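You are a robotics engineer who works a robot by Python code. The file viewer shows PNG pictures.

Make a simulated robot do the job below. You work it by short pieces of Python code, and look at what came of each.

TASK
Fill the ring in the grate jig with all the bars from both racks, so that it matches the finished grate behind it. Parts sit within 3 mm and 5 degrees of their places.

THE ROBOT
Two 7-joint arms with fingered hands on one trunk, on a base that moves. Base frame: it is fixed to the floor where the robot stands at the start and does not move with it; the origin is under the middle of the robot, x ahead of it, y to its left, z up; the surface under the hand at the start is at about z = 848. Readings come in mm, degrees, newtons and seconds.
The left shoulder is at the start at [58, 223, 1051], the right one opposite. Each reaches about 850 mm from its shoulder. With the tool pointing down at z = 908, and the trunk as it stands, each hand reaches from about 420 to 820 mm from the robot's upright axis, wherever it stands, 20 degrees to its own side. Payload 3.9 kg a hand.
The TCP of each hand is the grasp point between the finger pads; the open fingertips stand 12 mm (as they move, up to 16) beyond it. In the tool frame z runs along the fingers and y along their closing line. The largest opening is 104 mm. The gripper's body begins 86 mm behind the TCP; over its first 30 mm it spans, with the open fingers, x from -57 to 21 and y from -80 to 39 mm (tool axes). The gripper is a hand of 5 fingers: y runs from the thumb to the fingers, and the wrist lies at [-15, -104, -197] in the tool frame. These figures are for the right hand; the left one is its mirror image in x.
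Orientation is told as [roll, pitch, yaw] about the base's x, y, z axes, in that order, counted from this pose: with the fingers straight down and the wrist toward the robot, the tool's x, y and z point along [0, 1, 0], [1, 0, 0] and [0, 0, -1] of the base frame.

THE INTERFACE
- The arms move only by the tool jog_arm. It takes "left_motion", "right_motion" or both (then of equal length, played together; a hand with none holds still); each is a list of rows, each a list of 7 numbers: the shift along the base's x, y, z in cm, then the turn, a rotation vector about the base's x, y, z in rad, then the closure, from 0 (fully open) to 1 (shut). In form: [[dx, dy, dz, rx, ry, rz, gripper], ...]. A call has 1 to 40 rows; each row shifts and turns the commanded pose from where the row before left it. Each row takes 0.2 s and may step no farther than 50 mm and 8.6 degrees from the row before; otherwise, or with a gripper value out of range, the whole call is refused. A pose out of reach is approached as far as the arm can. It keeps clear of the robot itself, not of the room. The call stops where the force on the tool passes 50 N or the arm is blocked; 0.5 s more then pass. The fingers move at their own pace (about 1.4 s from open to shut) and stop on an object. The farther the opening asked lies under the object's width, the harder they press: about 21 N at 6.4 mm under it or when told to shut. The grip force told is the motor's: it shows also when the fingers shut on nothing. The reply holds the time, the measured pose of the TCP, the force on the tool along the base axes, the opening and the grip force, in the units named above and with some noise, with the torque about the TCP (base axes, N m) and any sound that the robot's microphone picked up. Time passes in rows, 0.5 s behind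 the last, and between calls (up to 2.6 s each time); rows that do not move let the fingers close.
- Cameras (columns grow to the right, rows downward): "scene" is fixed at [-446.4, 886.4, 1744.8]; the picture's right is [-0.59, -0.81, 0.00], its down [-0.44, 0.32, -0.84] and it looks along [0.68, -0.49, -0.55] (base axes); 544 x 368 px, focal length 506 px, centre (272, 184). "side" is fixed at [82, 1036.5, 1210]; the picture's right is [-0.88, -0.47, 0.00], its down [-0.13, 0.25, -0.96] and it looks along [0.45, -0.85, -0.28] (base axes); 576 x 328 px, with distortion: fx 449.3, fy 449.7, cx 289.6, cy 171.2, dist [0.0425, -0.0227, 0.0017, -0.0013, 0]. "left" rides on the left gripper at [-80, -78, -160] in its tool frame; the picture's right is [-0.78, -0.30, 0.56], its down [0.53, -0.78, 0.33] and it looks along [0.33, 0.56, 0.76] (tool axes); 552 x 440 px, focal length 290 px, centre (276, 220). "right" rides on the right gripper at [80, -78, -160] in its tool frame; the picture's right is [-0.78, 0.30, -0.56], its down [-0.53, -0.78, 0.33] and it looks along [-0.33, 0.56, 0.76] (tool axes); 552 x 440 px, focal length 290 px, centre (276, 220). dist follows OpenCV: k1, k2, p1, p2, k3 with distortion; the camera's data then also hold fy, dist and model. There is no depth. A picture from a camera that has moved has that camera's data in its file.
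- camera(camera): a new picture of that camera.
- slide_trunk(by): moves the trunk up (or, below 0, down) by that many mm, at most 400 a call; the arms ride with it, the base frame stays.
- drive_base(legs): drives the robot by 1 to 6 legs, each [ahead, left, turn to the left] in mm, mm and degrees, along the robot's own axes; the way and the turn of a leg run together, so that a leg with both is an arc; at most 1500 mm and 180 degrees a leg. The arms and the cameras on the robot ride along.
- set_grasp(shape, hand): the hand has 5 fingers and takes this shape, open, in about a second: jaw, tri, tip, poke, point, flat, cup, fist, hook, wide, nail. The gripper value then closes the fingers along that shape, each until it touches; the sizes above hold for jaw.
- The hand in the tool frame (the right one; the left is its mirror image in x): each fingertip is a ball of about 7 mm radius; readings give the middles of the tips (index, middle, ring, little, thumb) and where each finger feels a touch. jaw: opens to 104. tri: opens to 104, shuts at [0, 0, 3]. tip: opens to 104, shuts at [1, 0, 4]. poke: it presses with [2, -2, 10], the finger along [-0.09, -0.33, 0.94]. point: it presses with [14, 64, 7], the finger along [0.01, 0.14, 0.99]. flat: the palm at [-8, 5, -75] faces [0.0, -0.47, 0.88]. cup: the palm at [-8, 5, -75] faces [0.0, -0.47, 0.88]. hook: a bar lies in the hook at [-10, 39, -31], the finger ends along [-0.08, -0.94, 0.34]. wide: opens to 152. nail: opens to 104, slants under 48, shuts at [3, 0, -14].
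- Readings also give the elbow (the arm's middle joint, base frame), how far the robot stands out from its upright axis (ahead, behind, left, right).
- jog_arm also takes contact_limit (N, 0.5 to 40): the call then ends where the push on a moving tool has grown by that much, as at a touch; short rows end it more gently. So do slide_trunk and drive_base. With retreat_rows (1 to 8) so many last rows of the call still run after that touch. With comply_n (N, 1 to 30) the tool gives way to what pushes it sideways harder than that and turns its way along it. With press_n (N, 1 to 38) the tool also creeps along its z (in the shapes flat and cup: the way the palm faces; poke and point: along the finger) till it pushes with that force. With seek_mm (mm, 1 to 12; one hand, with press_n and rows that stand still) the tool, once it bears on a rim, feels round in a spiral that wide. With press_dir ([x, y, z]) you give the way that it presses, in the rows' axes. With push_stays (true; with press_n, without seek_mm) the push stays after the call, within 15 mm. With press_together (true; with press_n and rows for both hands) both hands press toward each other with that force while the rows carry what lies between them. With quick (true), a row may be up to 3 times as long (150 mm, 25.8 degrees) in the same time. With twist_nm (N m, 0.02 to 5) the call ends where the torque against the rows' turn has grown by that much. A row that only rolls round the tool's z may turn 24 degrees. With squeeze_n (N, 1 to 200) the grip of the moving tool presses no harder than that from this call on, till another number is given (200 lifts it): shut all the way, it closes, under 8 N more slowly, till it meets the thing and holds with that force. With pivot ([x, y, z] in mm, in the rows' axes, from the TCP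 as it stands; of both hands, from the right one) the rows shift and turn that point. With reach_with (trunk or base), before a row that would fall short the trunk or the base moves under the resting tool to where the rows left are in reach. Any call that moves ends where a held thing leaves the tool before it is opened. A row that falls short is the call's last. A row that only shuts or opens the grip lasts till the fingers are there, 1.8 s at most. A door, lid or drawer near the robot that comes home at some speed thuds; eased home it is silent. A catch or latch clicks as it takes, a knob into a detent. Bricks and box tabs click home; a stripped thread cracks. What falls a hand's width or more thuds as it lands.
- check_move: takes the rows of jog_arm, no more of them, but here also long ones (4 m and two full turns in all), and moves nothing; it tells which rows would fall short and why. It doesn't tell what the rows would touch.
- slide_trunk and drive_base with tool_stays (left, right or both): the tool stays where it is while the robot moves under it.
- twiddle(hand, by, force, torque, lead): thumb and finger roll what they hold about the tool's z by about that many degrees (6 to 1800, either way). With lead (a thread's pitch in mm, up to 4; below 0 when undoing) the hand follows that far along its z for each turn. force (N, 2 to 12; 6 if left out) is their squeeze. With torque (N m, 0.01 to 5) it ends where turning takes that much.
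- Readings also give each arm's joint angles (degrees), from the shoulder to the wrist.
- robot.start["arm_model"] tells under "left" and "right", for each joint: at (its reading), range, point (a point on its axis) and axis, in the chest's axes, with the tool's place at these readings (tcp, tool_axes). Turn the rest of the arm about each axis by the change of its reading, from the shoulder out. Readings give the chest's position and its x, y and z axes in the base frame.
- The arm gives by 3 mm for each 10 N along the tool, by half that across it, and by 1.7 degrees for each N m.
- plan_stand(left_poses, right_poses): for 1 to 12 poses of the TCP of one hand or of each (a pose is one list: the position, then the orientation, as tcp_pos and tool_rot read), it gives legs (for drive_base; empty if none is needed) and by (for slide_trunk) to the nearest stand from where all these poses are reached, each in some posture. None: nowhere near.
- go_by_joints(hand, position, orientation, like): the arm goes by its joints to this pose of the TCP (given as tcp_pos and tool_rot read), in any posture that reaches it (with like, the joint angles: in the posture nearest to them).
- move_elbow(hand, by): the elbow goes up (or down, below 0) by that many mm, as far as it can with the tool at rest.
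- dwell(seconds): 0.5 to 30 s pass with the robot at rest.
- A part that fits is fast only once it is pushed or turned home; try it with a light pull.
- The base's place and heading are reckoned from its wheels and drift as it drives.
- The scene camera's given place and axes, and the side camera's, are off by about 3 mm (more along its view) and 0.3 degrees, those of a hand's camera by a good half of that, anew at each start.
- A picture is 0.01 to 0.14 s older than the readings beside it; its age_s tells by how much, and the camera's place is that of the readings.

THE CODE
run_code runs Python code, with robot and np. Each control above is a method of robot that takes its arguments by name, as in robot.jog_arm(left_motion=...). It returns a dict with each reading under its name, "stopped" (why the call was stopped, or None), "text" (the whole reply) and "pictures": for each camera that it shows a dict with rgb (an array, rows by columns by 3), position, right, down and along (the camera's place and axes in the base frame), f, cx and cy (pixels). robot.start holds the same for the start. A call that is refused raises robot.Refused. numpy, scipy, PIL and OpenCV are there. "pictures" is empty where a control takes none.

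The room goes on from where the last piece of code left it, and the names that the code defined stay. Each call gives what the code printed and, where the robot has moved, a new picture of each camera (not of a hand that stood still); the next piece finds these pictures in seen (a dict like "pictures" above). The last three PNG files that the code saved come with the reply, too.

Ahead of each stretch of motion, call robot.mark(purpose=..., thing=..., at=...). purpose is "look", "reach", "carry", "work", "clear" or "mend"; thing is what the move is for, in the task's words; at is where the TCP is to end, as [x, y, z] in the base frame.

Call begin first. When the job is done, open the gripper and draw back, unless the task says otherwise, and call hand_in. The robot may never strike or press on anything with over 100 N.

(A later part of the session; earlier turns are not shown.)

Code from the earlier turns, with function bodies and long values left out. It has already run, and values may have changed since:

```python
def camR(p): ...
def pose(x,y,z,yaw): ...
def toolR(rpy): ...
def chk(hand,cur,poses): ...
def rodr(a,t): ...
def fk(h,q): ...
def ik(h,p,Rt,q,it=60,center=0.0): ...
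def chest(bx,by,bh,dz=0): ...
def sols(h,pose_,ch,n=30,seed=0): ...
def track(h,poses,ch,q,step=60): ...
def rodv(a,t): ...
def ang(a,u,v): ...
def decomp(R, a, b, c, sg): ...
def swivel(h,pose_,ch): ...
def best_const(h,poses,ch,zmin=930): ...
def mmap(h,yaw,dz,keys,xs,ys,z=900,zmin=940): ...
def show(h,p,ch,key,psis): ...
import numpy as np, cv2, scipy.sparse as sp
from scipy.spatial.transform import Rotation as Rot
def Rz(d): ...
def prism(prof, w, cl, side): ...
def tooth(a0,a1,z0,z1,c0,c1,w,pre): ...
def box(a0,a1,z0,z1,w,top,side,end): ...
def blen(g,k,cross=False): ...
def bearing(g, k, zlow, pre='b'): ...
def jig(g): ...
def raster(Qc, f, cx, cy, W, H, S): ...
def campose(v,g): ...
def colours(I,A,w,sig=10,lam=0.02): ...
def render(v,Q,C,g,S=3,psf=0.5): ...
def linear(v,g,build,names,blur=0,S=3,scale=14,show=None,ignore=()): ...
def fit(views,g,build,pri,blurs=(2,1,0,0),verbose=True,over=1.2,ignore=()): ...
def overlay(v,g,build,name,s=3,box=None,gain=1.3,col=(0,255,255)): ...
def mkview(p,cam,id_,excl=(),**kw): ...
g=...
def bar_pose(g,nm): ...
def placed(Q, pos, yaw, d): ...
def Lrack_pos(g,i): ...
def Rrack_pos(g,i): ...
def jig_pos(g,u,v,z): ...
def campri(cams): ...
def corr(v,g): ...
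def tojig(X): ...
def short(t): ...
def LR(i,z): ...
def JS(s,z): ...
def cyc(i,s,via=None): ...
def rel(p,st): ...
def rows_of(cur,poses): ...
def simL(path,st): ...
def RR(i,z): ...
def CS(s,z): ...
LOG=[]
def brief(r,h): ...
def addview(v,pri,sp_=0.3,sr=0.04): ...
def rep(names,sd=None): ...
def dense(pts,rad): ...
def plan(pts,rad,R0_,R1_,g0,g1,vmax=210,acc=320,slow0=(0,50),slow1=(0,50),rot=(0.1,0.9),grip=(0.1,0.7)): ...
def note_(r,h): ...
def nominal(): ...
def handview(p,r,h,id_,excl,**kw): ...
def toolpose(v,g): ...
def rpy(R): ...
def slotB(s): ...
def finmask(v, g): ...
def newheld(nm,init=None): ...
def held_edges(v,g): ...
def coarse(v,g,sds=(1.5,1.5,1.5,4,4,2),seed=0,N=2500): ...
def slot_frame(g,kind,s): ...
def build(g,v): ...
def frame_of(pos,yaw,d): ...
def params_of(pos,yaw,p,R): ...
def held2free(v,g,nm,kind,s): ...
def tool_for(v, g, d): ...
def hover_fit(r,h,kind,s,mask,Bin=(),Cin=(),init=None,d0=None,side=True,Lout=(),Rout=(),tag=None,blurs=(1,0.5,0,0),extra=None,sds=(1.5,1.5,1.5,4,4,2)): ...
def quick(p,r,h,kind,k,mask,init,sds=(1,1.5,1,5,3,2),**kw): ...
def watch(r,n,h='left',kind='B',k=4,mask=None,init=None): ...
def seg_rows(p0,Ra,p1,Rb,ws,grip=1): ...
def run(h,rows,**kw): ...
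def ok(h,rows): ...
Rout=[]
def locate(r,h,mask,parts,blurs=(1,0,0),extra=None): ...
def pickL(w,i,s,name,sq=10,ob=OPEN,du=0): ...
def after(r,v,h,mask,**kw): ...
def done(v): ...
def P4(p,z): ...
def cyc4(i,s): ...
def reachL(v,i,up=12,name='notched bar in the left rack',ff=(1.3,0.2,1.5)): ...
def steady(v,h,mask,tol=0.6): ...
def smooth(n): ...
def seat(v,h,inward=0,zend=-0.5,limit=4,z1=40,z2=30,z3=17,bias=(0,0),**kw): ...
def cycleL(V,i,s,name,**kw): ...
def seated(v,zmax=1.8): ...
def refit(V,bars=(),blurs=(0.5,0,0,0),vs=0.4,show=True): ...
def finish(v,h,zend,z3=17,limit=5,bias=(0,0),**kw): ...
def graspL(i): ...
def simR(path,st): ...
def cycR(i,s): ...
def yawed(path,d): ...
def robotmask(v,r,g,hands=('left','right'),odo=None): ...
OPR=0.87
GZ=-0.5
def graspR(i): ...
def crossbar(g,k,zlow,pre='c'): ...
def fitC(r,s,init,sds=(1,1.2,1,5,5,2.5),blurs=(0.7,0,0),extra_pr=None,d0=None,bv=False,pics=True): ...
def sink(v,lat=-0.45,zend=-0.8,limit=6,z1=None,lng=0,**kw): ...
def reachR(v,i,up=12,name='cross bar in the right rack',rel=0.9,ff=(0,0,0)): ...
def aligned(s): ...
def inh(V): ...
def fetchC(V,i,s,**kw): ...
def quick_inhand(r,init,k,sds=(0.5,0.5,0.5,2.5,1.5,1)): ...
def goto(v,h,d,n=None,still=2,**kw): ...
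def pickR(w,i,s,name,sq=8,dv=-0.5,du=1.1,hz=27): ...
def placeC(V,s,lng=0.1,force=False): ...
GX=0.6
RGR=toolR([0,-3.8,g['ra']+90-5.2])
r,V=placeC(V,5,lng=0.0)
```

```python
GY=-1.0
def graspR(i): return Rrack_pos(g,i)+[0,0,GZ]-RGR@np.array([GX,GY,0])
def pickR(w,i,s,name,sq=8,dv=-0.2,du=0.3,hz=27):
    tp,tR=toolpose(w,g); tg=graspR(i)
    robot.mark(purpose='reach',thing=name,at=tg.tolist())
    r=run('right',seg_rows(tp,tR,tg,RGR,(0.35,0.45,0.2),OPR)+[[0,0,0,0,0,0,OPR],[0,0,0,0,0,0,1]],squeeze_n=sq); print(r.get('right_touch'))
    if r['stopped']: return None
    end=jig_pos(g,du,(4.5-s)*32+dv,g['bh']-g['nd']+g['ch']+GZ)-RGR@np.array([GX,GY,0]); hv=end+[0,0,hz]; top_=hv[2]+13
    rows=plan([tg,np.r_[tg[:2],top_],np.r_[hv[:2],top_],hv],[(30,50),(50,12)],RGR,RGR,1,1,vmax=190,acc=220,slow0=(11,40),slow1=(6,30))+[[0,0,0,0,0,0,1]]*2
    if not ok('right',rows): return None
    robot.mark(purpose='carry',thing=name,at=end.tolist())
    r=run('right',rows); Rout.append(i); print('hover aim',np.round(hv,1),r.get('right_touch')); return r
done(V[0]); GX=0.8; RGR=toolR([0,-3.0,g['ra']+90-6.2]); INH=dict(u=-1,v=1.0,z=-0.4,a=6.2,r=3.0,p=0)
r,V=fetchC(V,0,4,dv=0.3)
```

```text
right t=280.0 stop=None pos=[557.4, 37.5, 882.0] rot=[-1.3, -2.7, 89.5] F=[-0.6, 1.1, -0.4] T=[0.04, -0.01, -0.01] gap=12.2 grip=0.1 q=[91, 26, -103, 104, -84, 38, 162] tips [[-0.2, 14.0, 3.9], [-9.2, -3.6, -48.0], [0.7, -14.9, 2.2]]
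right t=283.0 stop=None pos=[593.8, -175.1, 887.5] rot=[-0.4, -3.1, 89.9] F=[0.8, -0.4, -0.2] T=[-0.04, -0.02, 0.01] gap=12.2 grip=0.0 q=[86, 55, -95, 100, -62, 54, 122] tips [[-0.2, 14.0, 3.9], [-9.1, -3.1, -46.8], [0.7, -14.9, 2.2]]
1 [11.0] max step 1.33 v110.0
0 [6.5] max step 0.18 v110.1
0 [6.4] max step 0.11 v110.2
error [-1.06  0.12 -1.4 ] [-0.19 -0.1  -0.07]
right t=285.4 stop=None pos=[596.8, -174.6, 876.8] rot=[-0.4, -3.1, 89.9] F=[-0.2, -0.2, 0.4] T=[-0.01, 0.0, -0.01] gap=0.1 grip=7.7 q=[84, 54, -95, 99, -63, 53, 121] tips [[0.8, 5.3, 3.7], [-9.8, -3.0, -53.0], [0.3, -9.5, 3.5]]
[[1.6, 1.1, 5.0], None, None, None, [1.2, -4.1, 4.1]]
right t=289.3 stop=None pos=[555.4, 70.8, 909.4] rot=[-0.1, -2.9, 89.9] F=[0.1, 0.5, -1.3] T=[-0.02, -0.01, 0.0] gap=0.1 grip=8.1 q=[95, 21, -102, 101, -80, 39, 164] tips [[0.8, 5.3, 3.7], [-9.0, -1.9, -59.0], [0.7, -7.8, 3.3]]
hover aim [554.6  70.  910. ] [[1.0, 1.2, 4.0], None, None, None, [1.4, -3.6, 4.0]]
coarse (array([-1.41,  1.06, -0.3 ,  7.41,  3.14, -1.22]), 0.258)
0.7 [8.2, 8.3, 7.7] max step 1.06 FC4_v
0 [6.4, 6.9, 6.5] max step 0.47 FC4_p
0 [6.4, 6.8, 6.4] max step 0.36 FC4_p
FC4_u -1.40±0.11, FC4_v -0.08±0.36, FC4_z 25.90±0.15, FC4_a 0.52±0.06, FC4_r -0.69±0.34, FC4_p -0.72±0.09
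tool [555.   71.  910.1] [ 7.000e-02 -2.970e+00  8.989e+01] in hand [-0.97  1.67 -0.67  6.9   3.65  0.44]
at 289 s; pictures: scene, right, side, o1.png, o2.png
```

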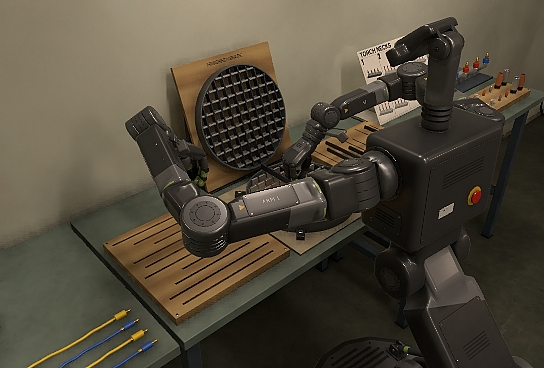

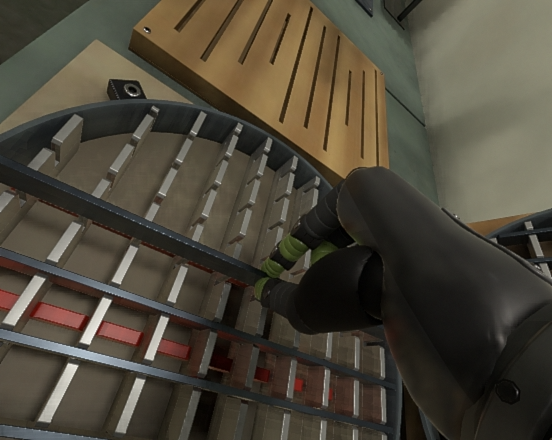

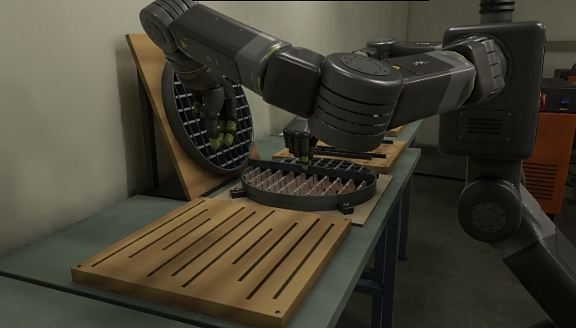

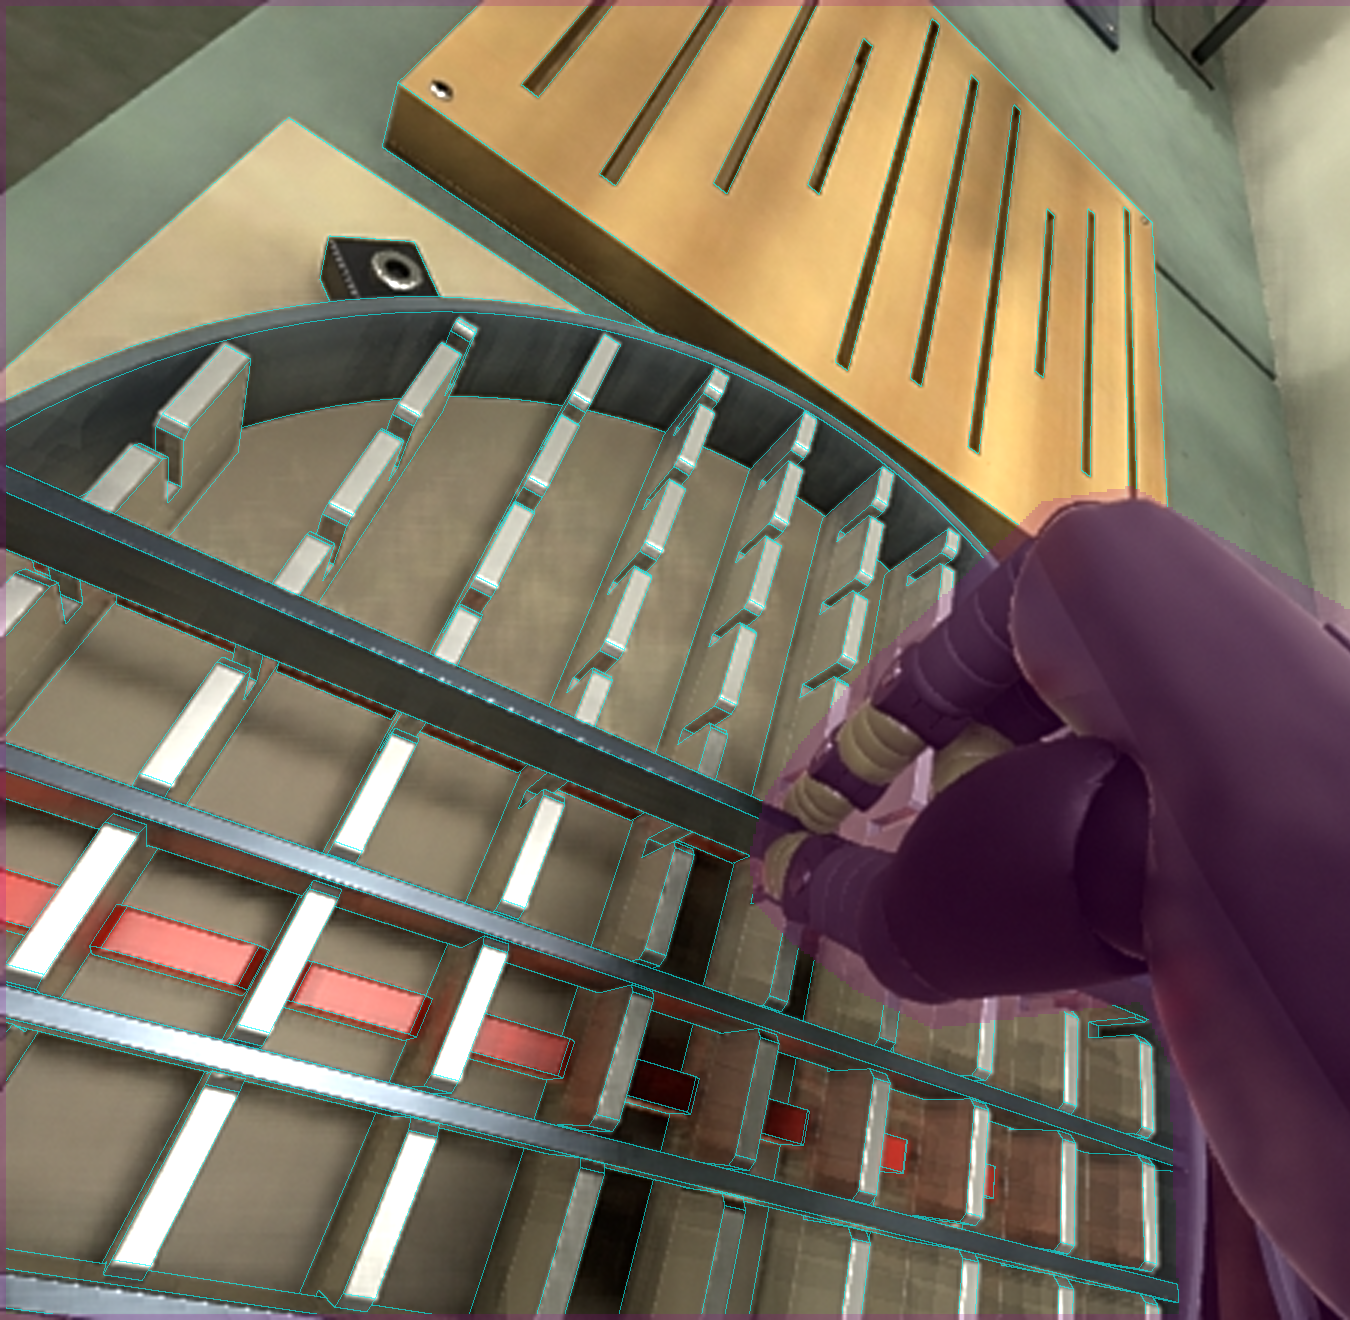

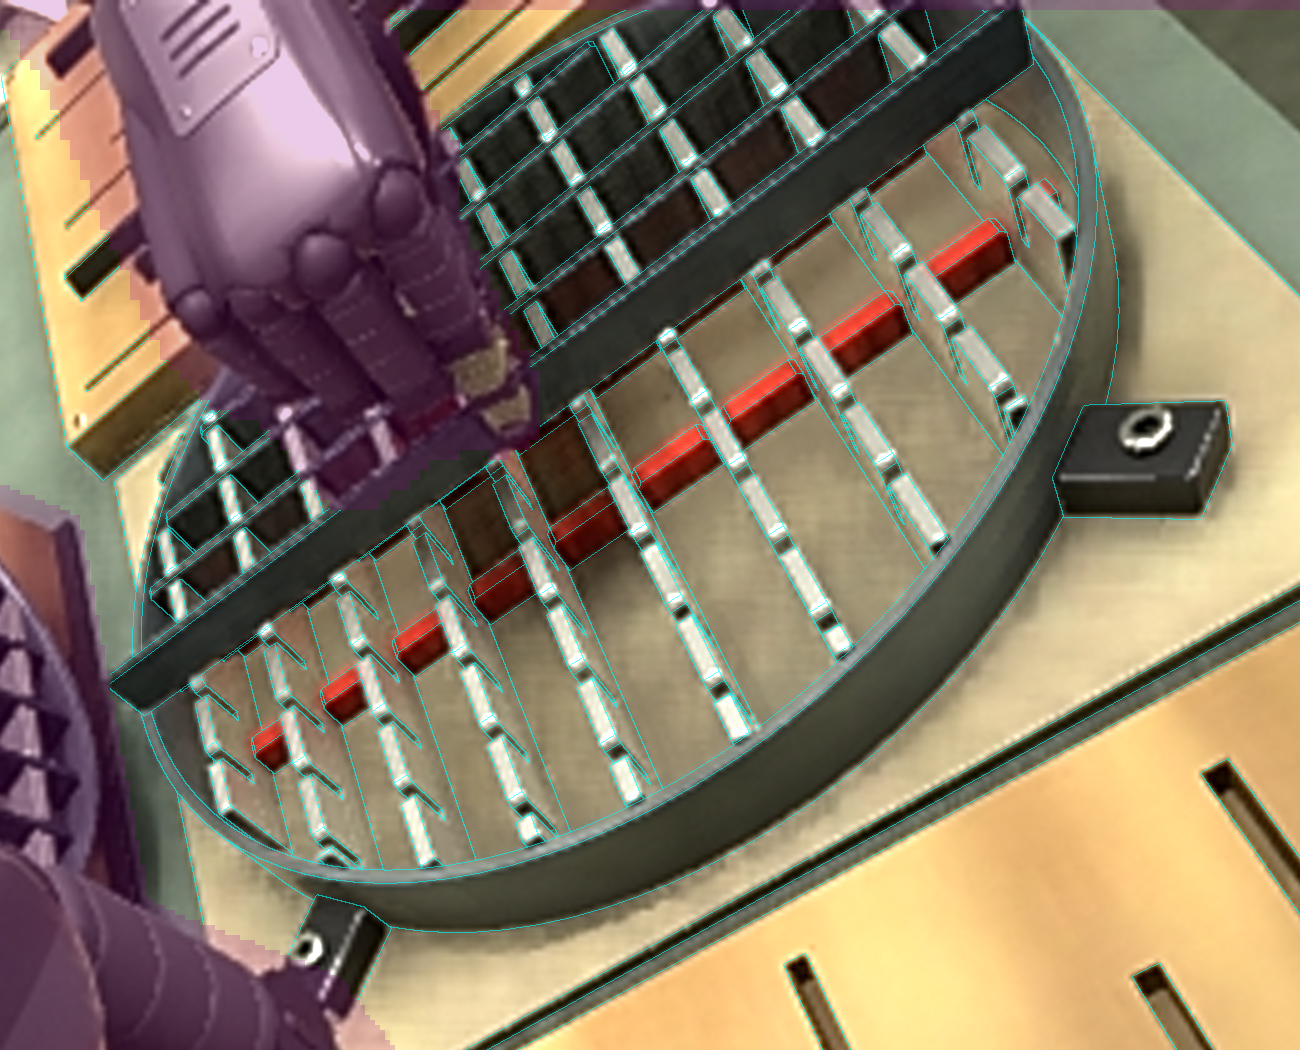

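```python
r,V=placeC(V,4,lng=0.1)
am=robot.start['arm_model']['right']
print([j['range'] for j in (am['joints'] if isinstance(am,dict) and 'joints' in am else am)] if not isinstance(am,dict) or 'joints' in am else am)
```

```text
right t=291.8 stop=None pos=[554.9, 69.4, 883.7] rot=[1.0, -3.4, 89.6] F=[1.1, 1.0, -1.9] T=[0.04, -0.02, 0.0] gap=0.1 grip=8.1 q=[92, 21, -103, 100, -81, 37, 162] tips [[1.0, 5.9, 3.4], [-9.0, -1.9, -59.0], [0.7, -7.8, 3.3]]
aim [555.3  70.  883.4] [ 0.9 -3.6 89.3]
[[1.3, 1.5, 3.9], None, None, None, [0.8, -3.4, 3.3]]
coarse (array([-0.72,  2.37, -0.66,  6.88,  2.64,  0.53]), 0.253)
0.7 [7.8, 8.5, 7.8] max step 0.71 FC4_v
0 [6.1, 7.1, 6.6] max step 0.62 FC4_r
0 [6.1, 7.0, 6.6] max step 0.29 FC4_r
FC4_u -0.20±0.11, FC4_v 0.84±0.35, FC4_z 0.14±0.12, FC4_a 0.01±0.06, FC4_r 0.76±0.31, FC4_p -0.07±0.07
tool [555.8  69.7 884.1] [ 1.06 -3.52 89.57] in hand [-0.77  1.47 -0.43  6.67  2.86  0.71]
SEATED [-0.2   0.84  0.14  0.01  0.76 -0.07]
{'at': [134.1, 11.89, -78.84, 96.28, -91.23, 100.78, -95.95], 'range': [[-66.0, 170.0], [-23.0, 147.0], [-147.0, 147.0], [2.0, 144.0], [-164.0, 164.0], [-115.0, 115.0], [-172.0, 172.0]], 'point': [[39.3, -155.8, 0.2], [39.3, -225.3, 0.1], [108.3, -245.6, 67.0], [269.6, -274.0, 228.8], [277.1, -181.5, 262.8], [263.4, 19.2, 305.1], [303.3, 19.4, 267.3]], 'axis': [[0.0004, -1.0, -0.0021], [0.6964, 0.0017, -0.7177], [0.7023, -0.2073, 0.681], [-0.7118, -0.191, 0.6759], [-0.0668, 0.9764, 0.2055], [-0.6837, 0.1052, -0.7221], [0.7263, 0.0029, -0.6873]], 'slides': [False, False, False, False, False, False, False], 'tcp': [399.2, 34.9, 128.0], 'tool_axes': [[-0.0011, 1.0, 0.0031], [0.9861, 0.0005, 0.1664], [0.1664, 0.0033, -0.986]]}
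at 292 s; pictures: scene, right, side, o1.png, o2.png
```

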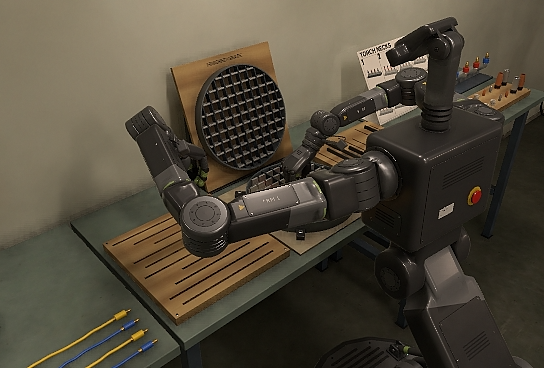

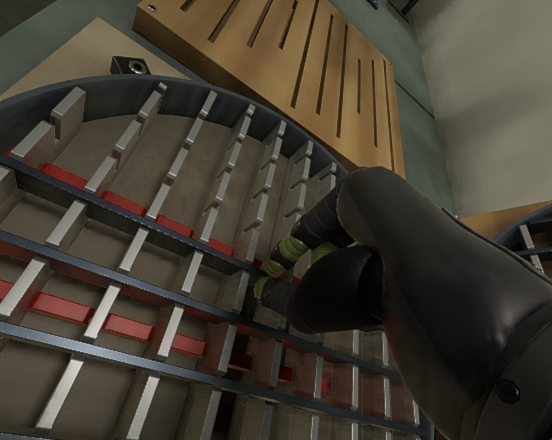

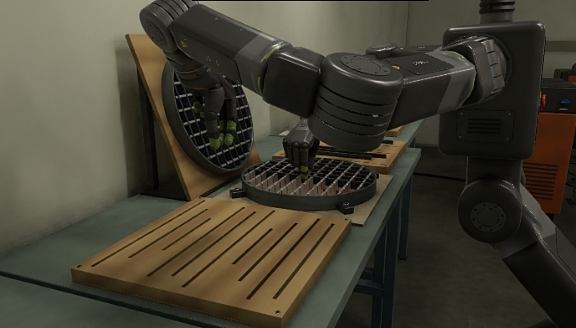

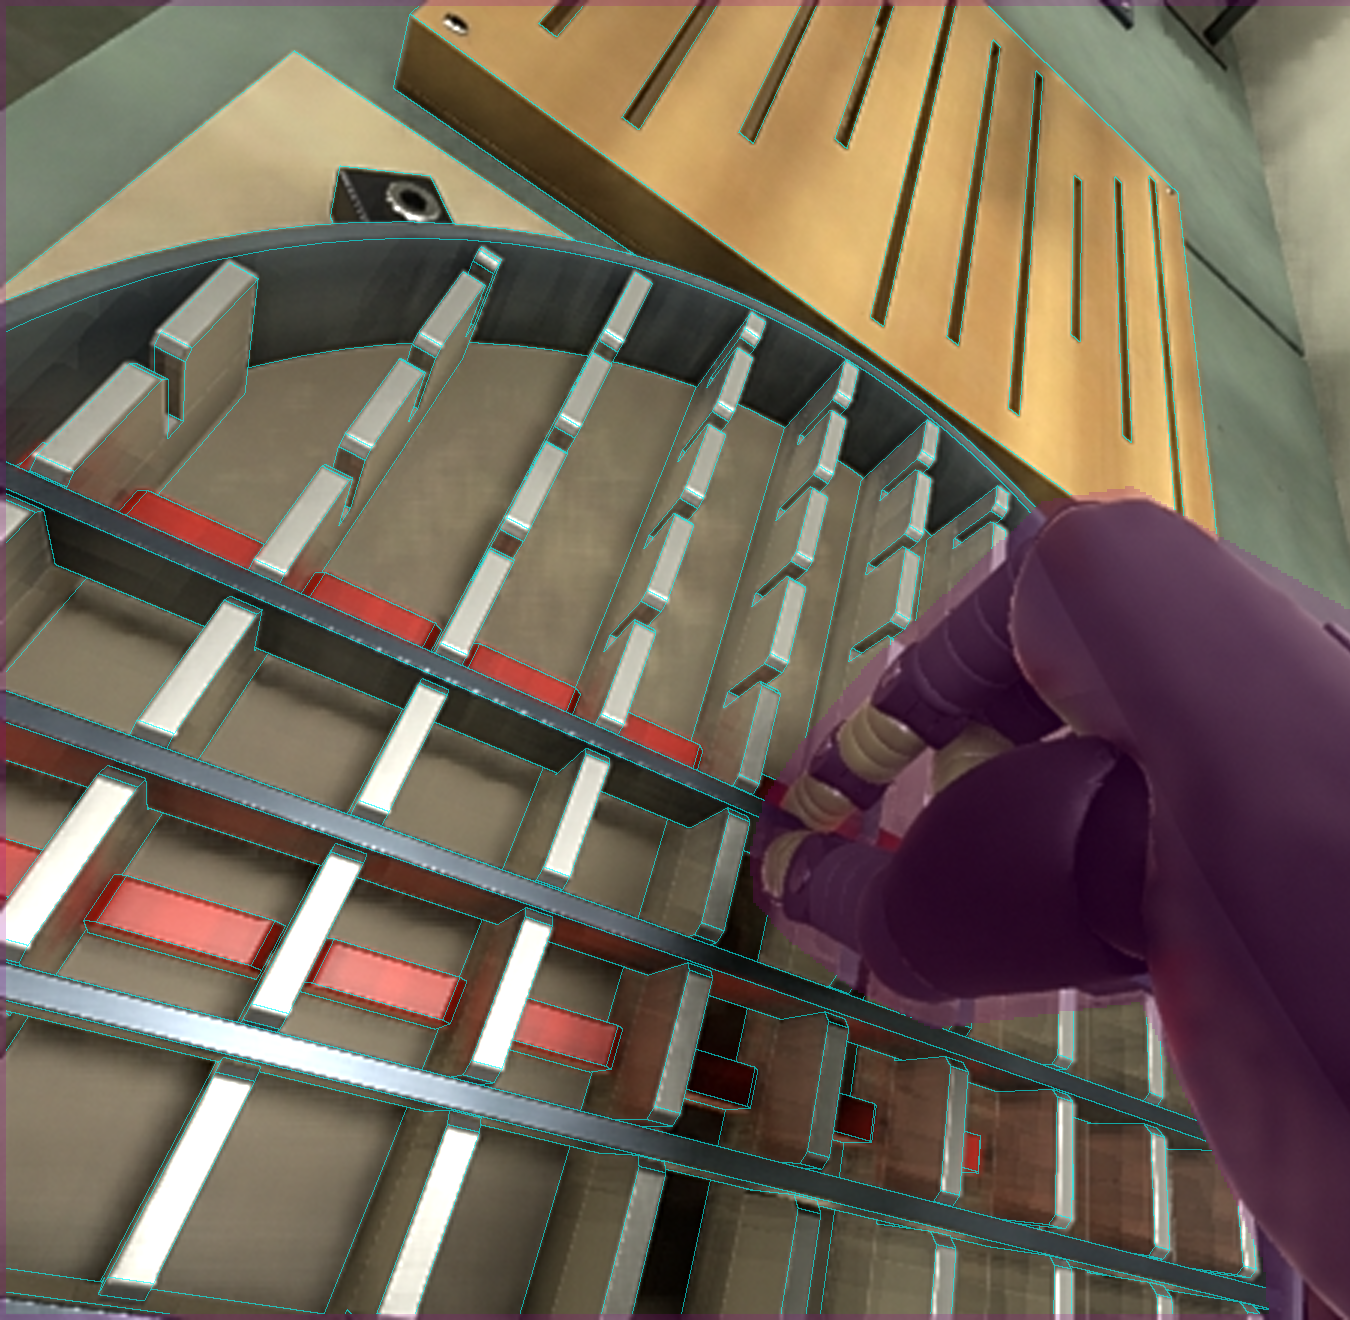

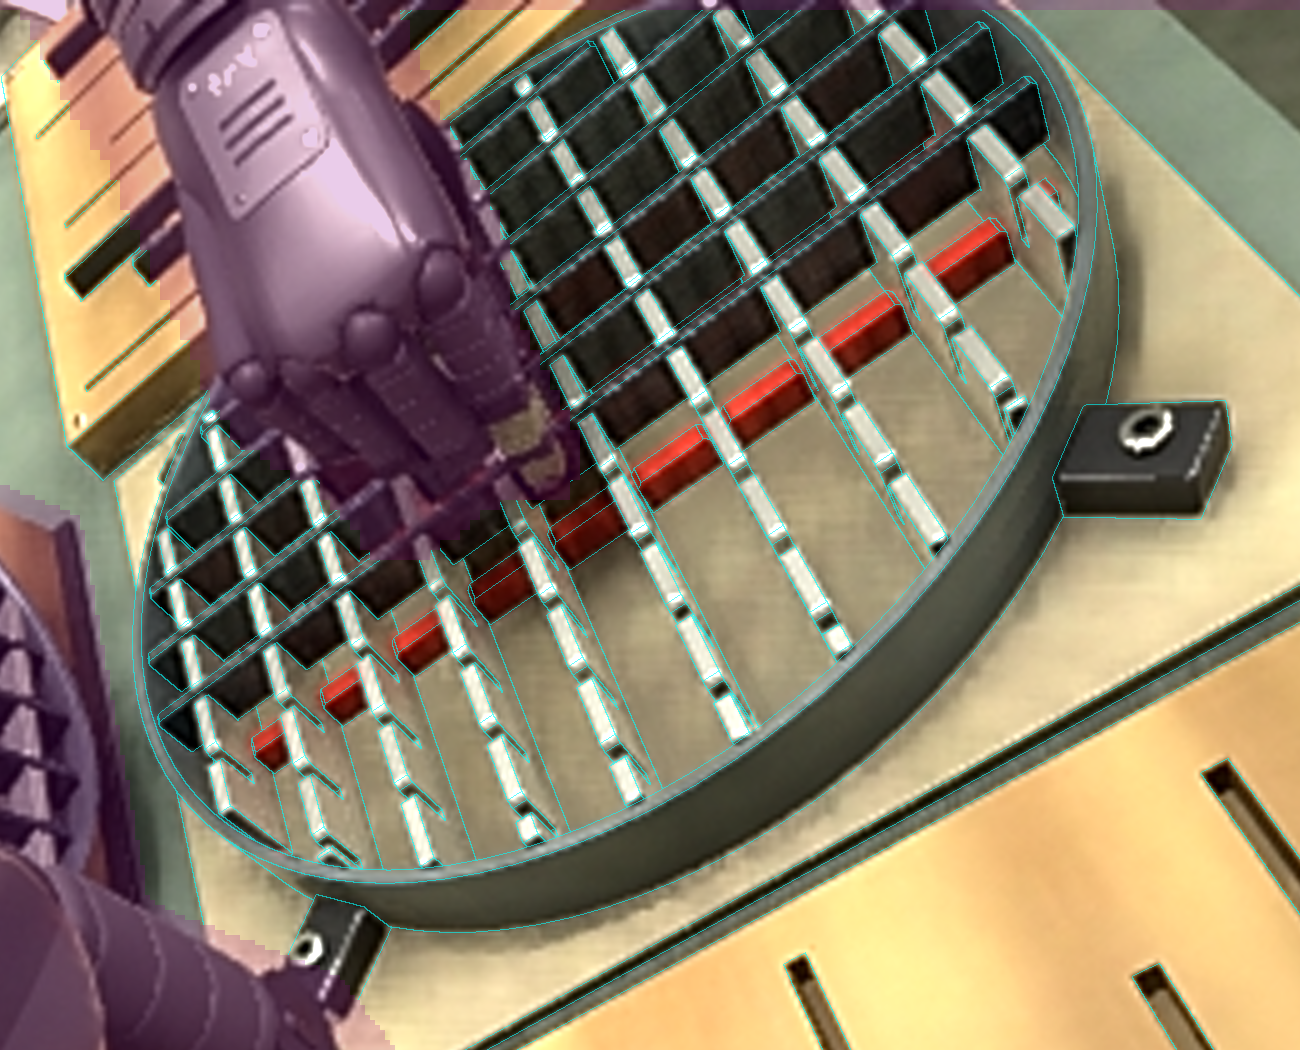

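```python
tp,tR=toolpose(V[0],g)
def longrows(poses,p0,R0):
    rows=[]
    for p,R in poses:
        rows.append([float(x) for x in np.r_[(p-p0)/10,Rot.from_matrix(R@R0.T).as_rotvec(),1]]); p0,R0=p,R
    return rows
for i,s in [(2,3),(8,2),(1,1),(3,0)]:
    for dr in [(0,0,0),(-2.5,-2,-3),(2.5,-2,-3),(0,2,-3),(0,0,6)]:
        tg=graspR(i); end=jig_pos(g,0,(4.5-s)*32,35); R2=toolR(rpy(RGR)+dr)
        P=[(tp+[0,0,35],tR),(tg+[0,0,40],RGR),(tg,RGR),(tg+[0,0,46],RGR),(end+[0,0,40],RGR),(end+[0,0,24],R2),(end,R2)]
        t=robot.check_move(right_motion=longrows(P,tp,tR))['text']; print(s,dr,t[:260].replace('\n',' | '))
```

```text
3 (0, 0, 0) every row is in reach | right fingertips at the last pose, as now bent (base frame): [[548.0, 106.0, 879.0], [558.0, 95.0, 941.0], [574.0, 93.0, 948.0], [586.0, 90.0, 953.0], [549.0, 92.0, 879.0]]
3 (-2.5, -2, -3) every row is in reach | right fingertips at the last pose, as now bent (base frame): [[549.0, 107.0, 879.0], [555.0, 93.0, 942.0], [570.0, 89.0, 949.0], [582.0, 86.0, 954.0], [549.0, 93.0, 879.0]]
3 (2.5, -2, -3) every row is in reach | right fingertips at the last pose, as now bent (base frame): [[548.0, 107.0, 879.0], [560.0, 92.0, 941.0], [576.0, 89.0, 947.0], [588.0, 86.0, 951.0], [549.0, 93.0, 879.0]]
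3 (0, 2, -3) every row is in reach | right fingertips at the last pose, as now bent (base frame): [[548.0, 106.0, 879.0], [558.0, 97.0, 942.0], [573.0, 94.0, 949.0], [585.0, 91.0, 954.0], [549.0, 92.0, 879.0]]
3 (0, 0, 6) every row is in reach | right fingertips at the last pose, as now bent (base frame): [[547.0, 106.0, 879.0], [558.0, 96.0, 941.0], [574.0, 95.0, 948.0], [587.0, 94.0, 953.0], [550.0, 92.0, 879.0]]
2 (0, 0, 0) every row is in reach | right fingertips at the last pose, as now bent (base frame): [[545.0, 138.0, 879.0], [554.0, 127.0, 941.0], [570.0, 124.0, 948.0], [582.0, 122.0, 953.0], [545.0, 124.0, 879.0]]
2 (-2.5, -2, -3) every row is in reach | right fingertips at the last pose, as now bent (base frame): [[545.0, 138.0, 879.0], [551.0, 124.0, 942.0], [567.0, 121.0, 949.0], [578.0, 118.0, 954.0], [545.0, 124.0, 879.0]]
2 (2.5, -2, -3) every row is in reach | right fingertips at the last pose, as now bent (base frame): [[545.0, 138.0, 879.0], [556.0, 124.0, 941.0], [572.0, 121.0, 947.0], [584.0, 118.0, 951.0], [545.0, 124.0, 879.0]]
2 (0, 2, -3) every row is in reach | right fingertips at the last pose, as now bent (base frame): [[545.0, 138.0, 879.0], [554.0, 128.0, 942.0], [570.0, 126.0, 949.0], [582.0, 123.0, 954.0], [545.0, 124.0, 879.0]]
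2 (0, 0, 6) every row is in reach | right fingertips at the last pose, as now bent (base frame): [[544.0, 138.0, 879.0], [555.0, 128.0, 941.0], [571.0, 127.0, 948.0], [583.0, 126.0, 953.0], [546.0, 124.0, 879.0]]
1 (0, 0, 0) every row is in reach | right fingertips at the last pose, as now bent (base frame): [[541.0, 170.0, 879.0], [551.0, 159.0, 941.0], [567.0, 156.0, 948.0], [579.0, 154.0, 953.0], [542.0, 156.0, 879.0]]
1 (-2.5, -2, -3) every row is in reach | right fingertips at the last pose, as now bent (base frame): [[542.0, 170.0, 879.0], [548.0, 156.0, 942.0], [563.0, 153.0, 949.0], [575.0, 150.0, 954.0], [542.0, 156.0, 879.0]]
1 (2.5, -2, -3) every row is in reach | right fingertips at the last pose, as now bent (base frame): [[541.0, 170.0, 879.0], [553.0, 156.0, 941.0], [569.0, 153.0, 947.0], [581.0, 150.0, 951.0], [542.0, 156.0, 879.0]]
1 (0, 2, -3) every row is in reach | right fingertips at the last pose, as now bent (base frame): [[541.0, 170.0, 879.0], [551.0, 160.0, 942.0], [566.0, 157.0, 949.0], [578.0, 155.0, 954.0], [542.0, 156.0, 879.0]]
1 (0, 0, 6) every row is in reach | right fingertips at the last pose, as now bent (base frame): [[540.0, 170.0, 879.0], [551.0, 160.0, 941.0], [567.0, 159.0, 948.0], [580.0, 158.0, 953.0], [543.0, 156.0, 879.0]]
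0 (0, 0, 0) every row is in reach | right fingertips at the last pose, as now bent (base frame): [[538.0, 202.0, 879.0], [547.0, 190.0, 941.0], [563.0, 188.0, 948.0], [575.0, 186.0, 953.0], [539.0, 188.0, 879.0]]
0 (-2.5, -2, -3) every row is in reach | right fingertips at the last pose, as now bent (base frame): [[538.0, 202.0, 879.0], [544.0, 188.0, 942.0], [560.0, 185.0, 949.0], [571.0, 181.0, 954.0], [538.0, 188.0, 879.0]]
0 (2.5, -2, -3) every row is in reach | right fingertips at the last pose, as now bent (base frame): [[538.0, 202.0, 879.0], [549.0, 188.0, 941.0], [566.0, 184.0, 947.0], [578.0, 181.0, 951.0], [538.0, 188.0, 879.0]]
0 (0, 2, -3) every row is in reach | right fingertips at the last pose, as now bent (base frame): [[538.0, 202.0, 879.0], [547.0, 192.0, 942.0], [563.0, 189.0, 949.0], [575.0, 186.0, 954.0], [538.0, 188.0, 879.0]]
0 (0, 0, 6) every row is in reach | right fingertips at the last pose, as now bent (base frame): [[537.0, 202.0, 879.0], [548.0, 191.0, 941.0], [564.0, 191.0, 948.0], [576.0, 190.0, 953.0], [539.0, 188.0, 879.0]]
at 292 s; pictures: scene, side
```

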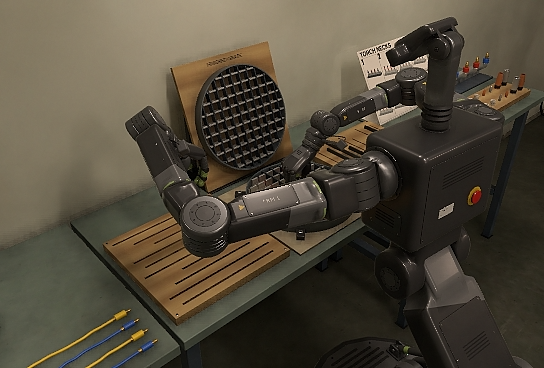

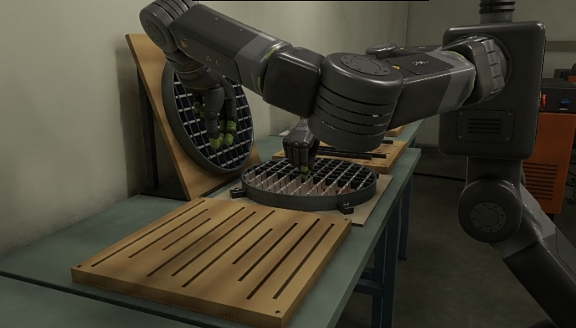

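```python
done(V[0]); RGR=toolR([0,-3.0,g['ra']+90-6.6]); INH=dict(u=-1,v=1.0,z=-0.5,a=6.6,r=3.0,p=0)
r,V=fetchC(V,2,3,dv=-0.2)
```

```text
right t=293.5 stop=None pos=[554.5, 69.2, 883.3] rot=[1.0, -3.4, 89.6] F=[0.0, 0.3, 0.0] T=[-0.01, 0.0, 0.0] gap=10.6 grip=0.1 q=[92, 21, -103, 100, -81, 37, 162] tips [[0.6, 13.2, 4.6], [-7.3, -4.5, -49.3], [-0.5, -15.0, 4.6]]
right t=296.9 stop=None pos=[602.7, -242.4, 888.4] rot=[-0.3, -3.0, 89.7] F=[0.1, -0.2, -0.1] T=[0.01, 0.03, 0.0] gap=10.6 grip=0.1 q=[86, 61, -94, 95, -57, 60, 111] tips [[0.6, 13.2, 4.6], [-7.7, -4.5, -47.5], [-0.5, -15.0, 4.6]]
1 [9.6] max step 0.59 v115.0
0 [6.9] max step 0.27 v115.1
0 [6.8] max step 0.11 v115.1
error [-0.21  0.36 -0.4 ] [ 0.08 -0.13  0.04]
right t=299.5 stop=None pos=[603.1, -243.9, 876.6] rot=[-0.4, -2.7, 89.6] F=[-0.8, 0.1, 0.2] T=[-0.03, 0.0, 0.0] gap=0.3 grip=8.0 q=[85, 60, -95, 94, -57, 59, 111] tips [[2.2, 5.8, 3.6], [-7.6, -3.7, -56.0], [0.0, -8.1, 3.0]]
[[1.0, 0.7, 4.0], None, None, None, [1.0, -2.9, 4.6]]
right t=304.4 stop=None pos=[551.0, 101.1, 911.5] rot=[-0.4, -2.7, 89.6] F=[-0.3, -0.2, -1.9] T=[-0.02, 0.05, 0.01] gap=0.0 grip=7.9 q=[96, 16, -103, 99, -82, 38, 169] tips [[2.2, 5.8, 3.6], [-7.9, -1.7, -58.3], [0.0, -8.1, 3.0]]
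hover aim [551.2 101.3 910. ] [[1.2, 0.2, 4.0], None, None, None, [0.8, -2.4, 3.3]]
coarse (array([-0.38,  0.72, -0.18,  7.22,  4.28,  0.04]), 0.319)
0.7 [7.9, 8.4, 7.6] max step 0.74 FC3_p
0 [6.3, 6.9, 6.5] max step 0.55 FC3_r
0 [6.2, 6.8, 6.5] max step 0.27 FC3_r
FC3_u -0.80±0.09, FC3_v 0.33±0.34, FC3_z 28.59±0.12, FC3_a 0.88±0.05, FC3_r -1.99±0.21, FC3_p 0.18±0.07
tool [551.  101.8 911.9] [-0.24 -2.78 89.63] in hand [-0.56  0.71  0.15  7.47  4.71 -0.78]
at 304 s; pictures: scene, right, side, o1.png, o2.png
```

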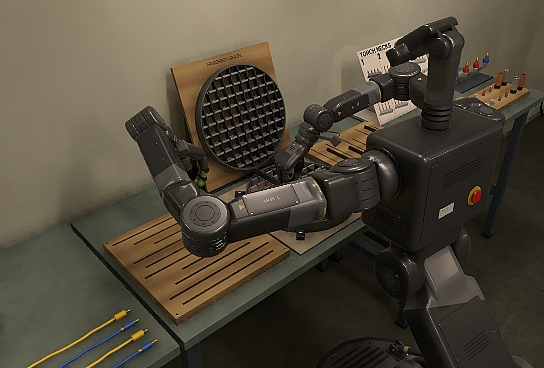

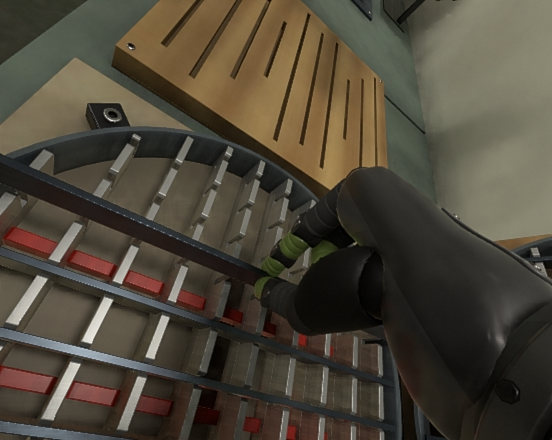

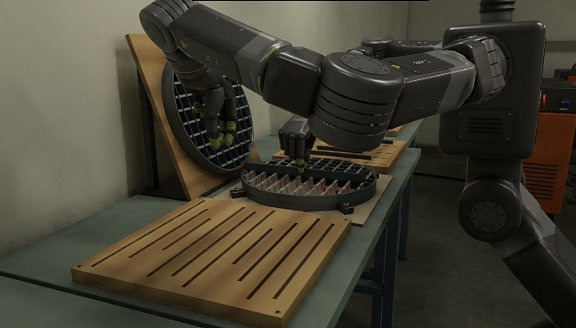

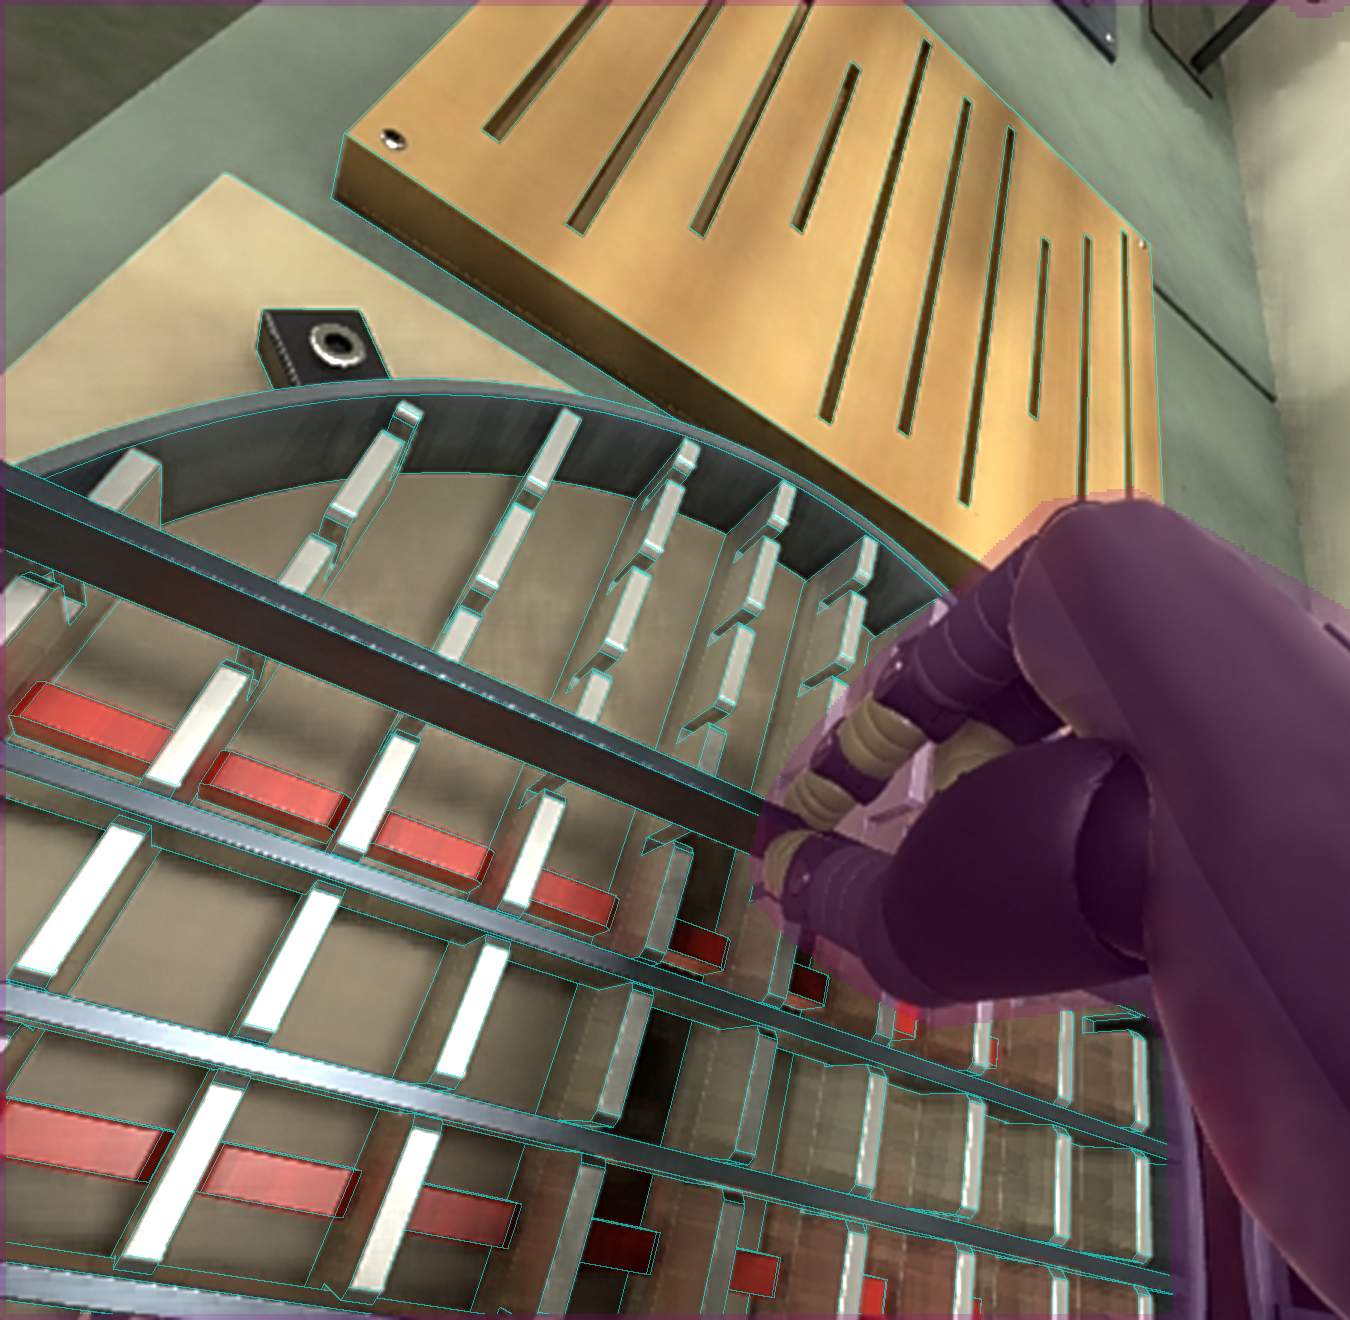

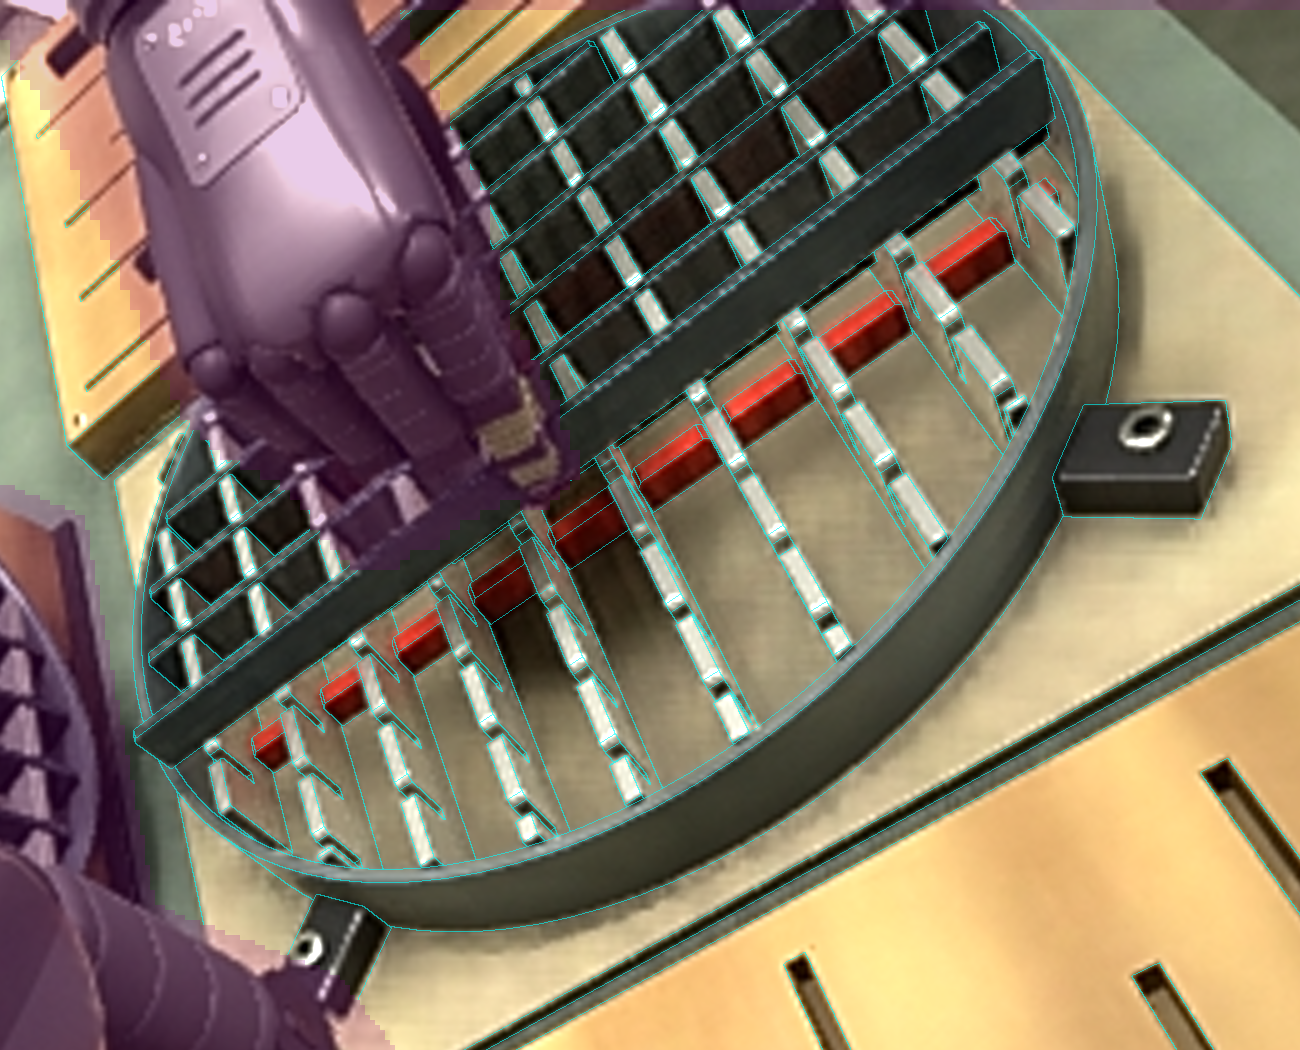

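```python
r,V=placeC(V,3,lng=-0.1)
```

```text
right t=306.0 stop=None pos=[550.4, 100.0, 903.8] rot=[-0.3, -4.6, 88.7] F=[-0.6, 0.2, -2.1] T=[-0.01, -0.02, 0.01] gap=0.0 grip=8.0 q=[94, 17, -103, 100, -84, 36, 170] tips [[2.2, 5.8, 3.6], [-7.9, -1.7, -58.3], [0.0, -8.1, 3.0]]
coarse (array([-0.73,  1.36,  0.42,  6.23,  4.26, -0.98]), 0.32)
0.7 [8.5, 8.4, 7.7] max step 0.83 FC3_u
0 [6.2, 6.9, 6.5] max step 0.59 FC3_r
0 [6.2, 6.8, 6.5] max step 0.26 FC3_r
FC3_u -0.16±0.10, FC3_v -0.46±0.28, FC3_z 21.12±0.12, FC3_a -1.30±0.05, FC3_r -0.15±0.21, FC3_p 0.32±0.07
tool [550.4 101.  904.8] [-0.13 -4.75 88.7 ] in hand [-0.43  0.82 -0.16  6.2   4.85 -0.96]
not aligned
at 306 s; pictures: scene, right, side, o1.png, o2.png
```

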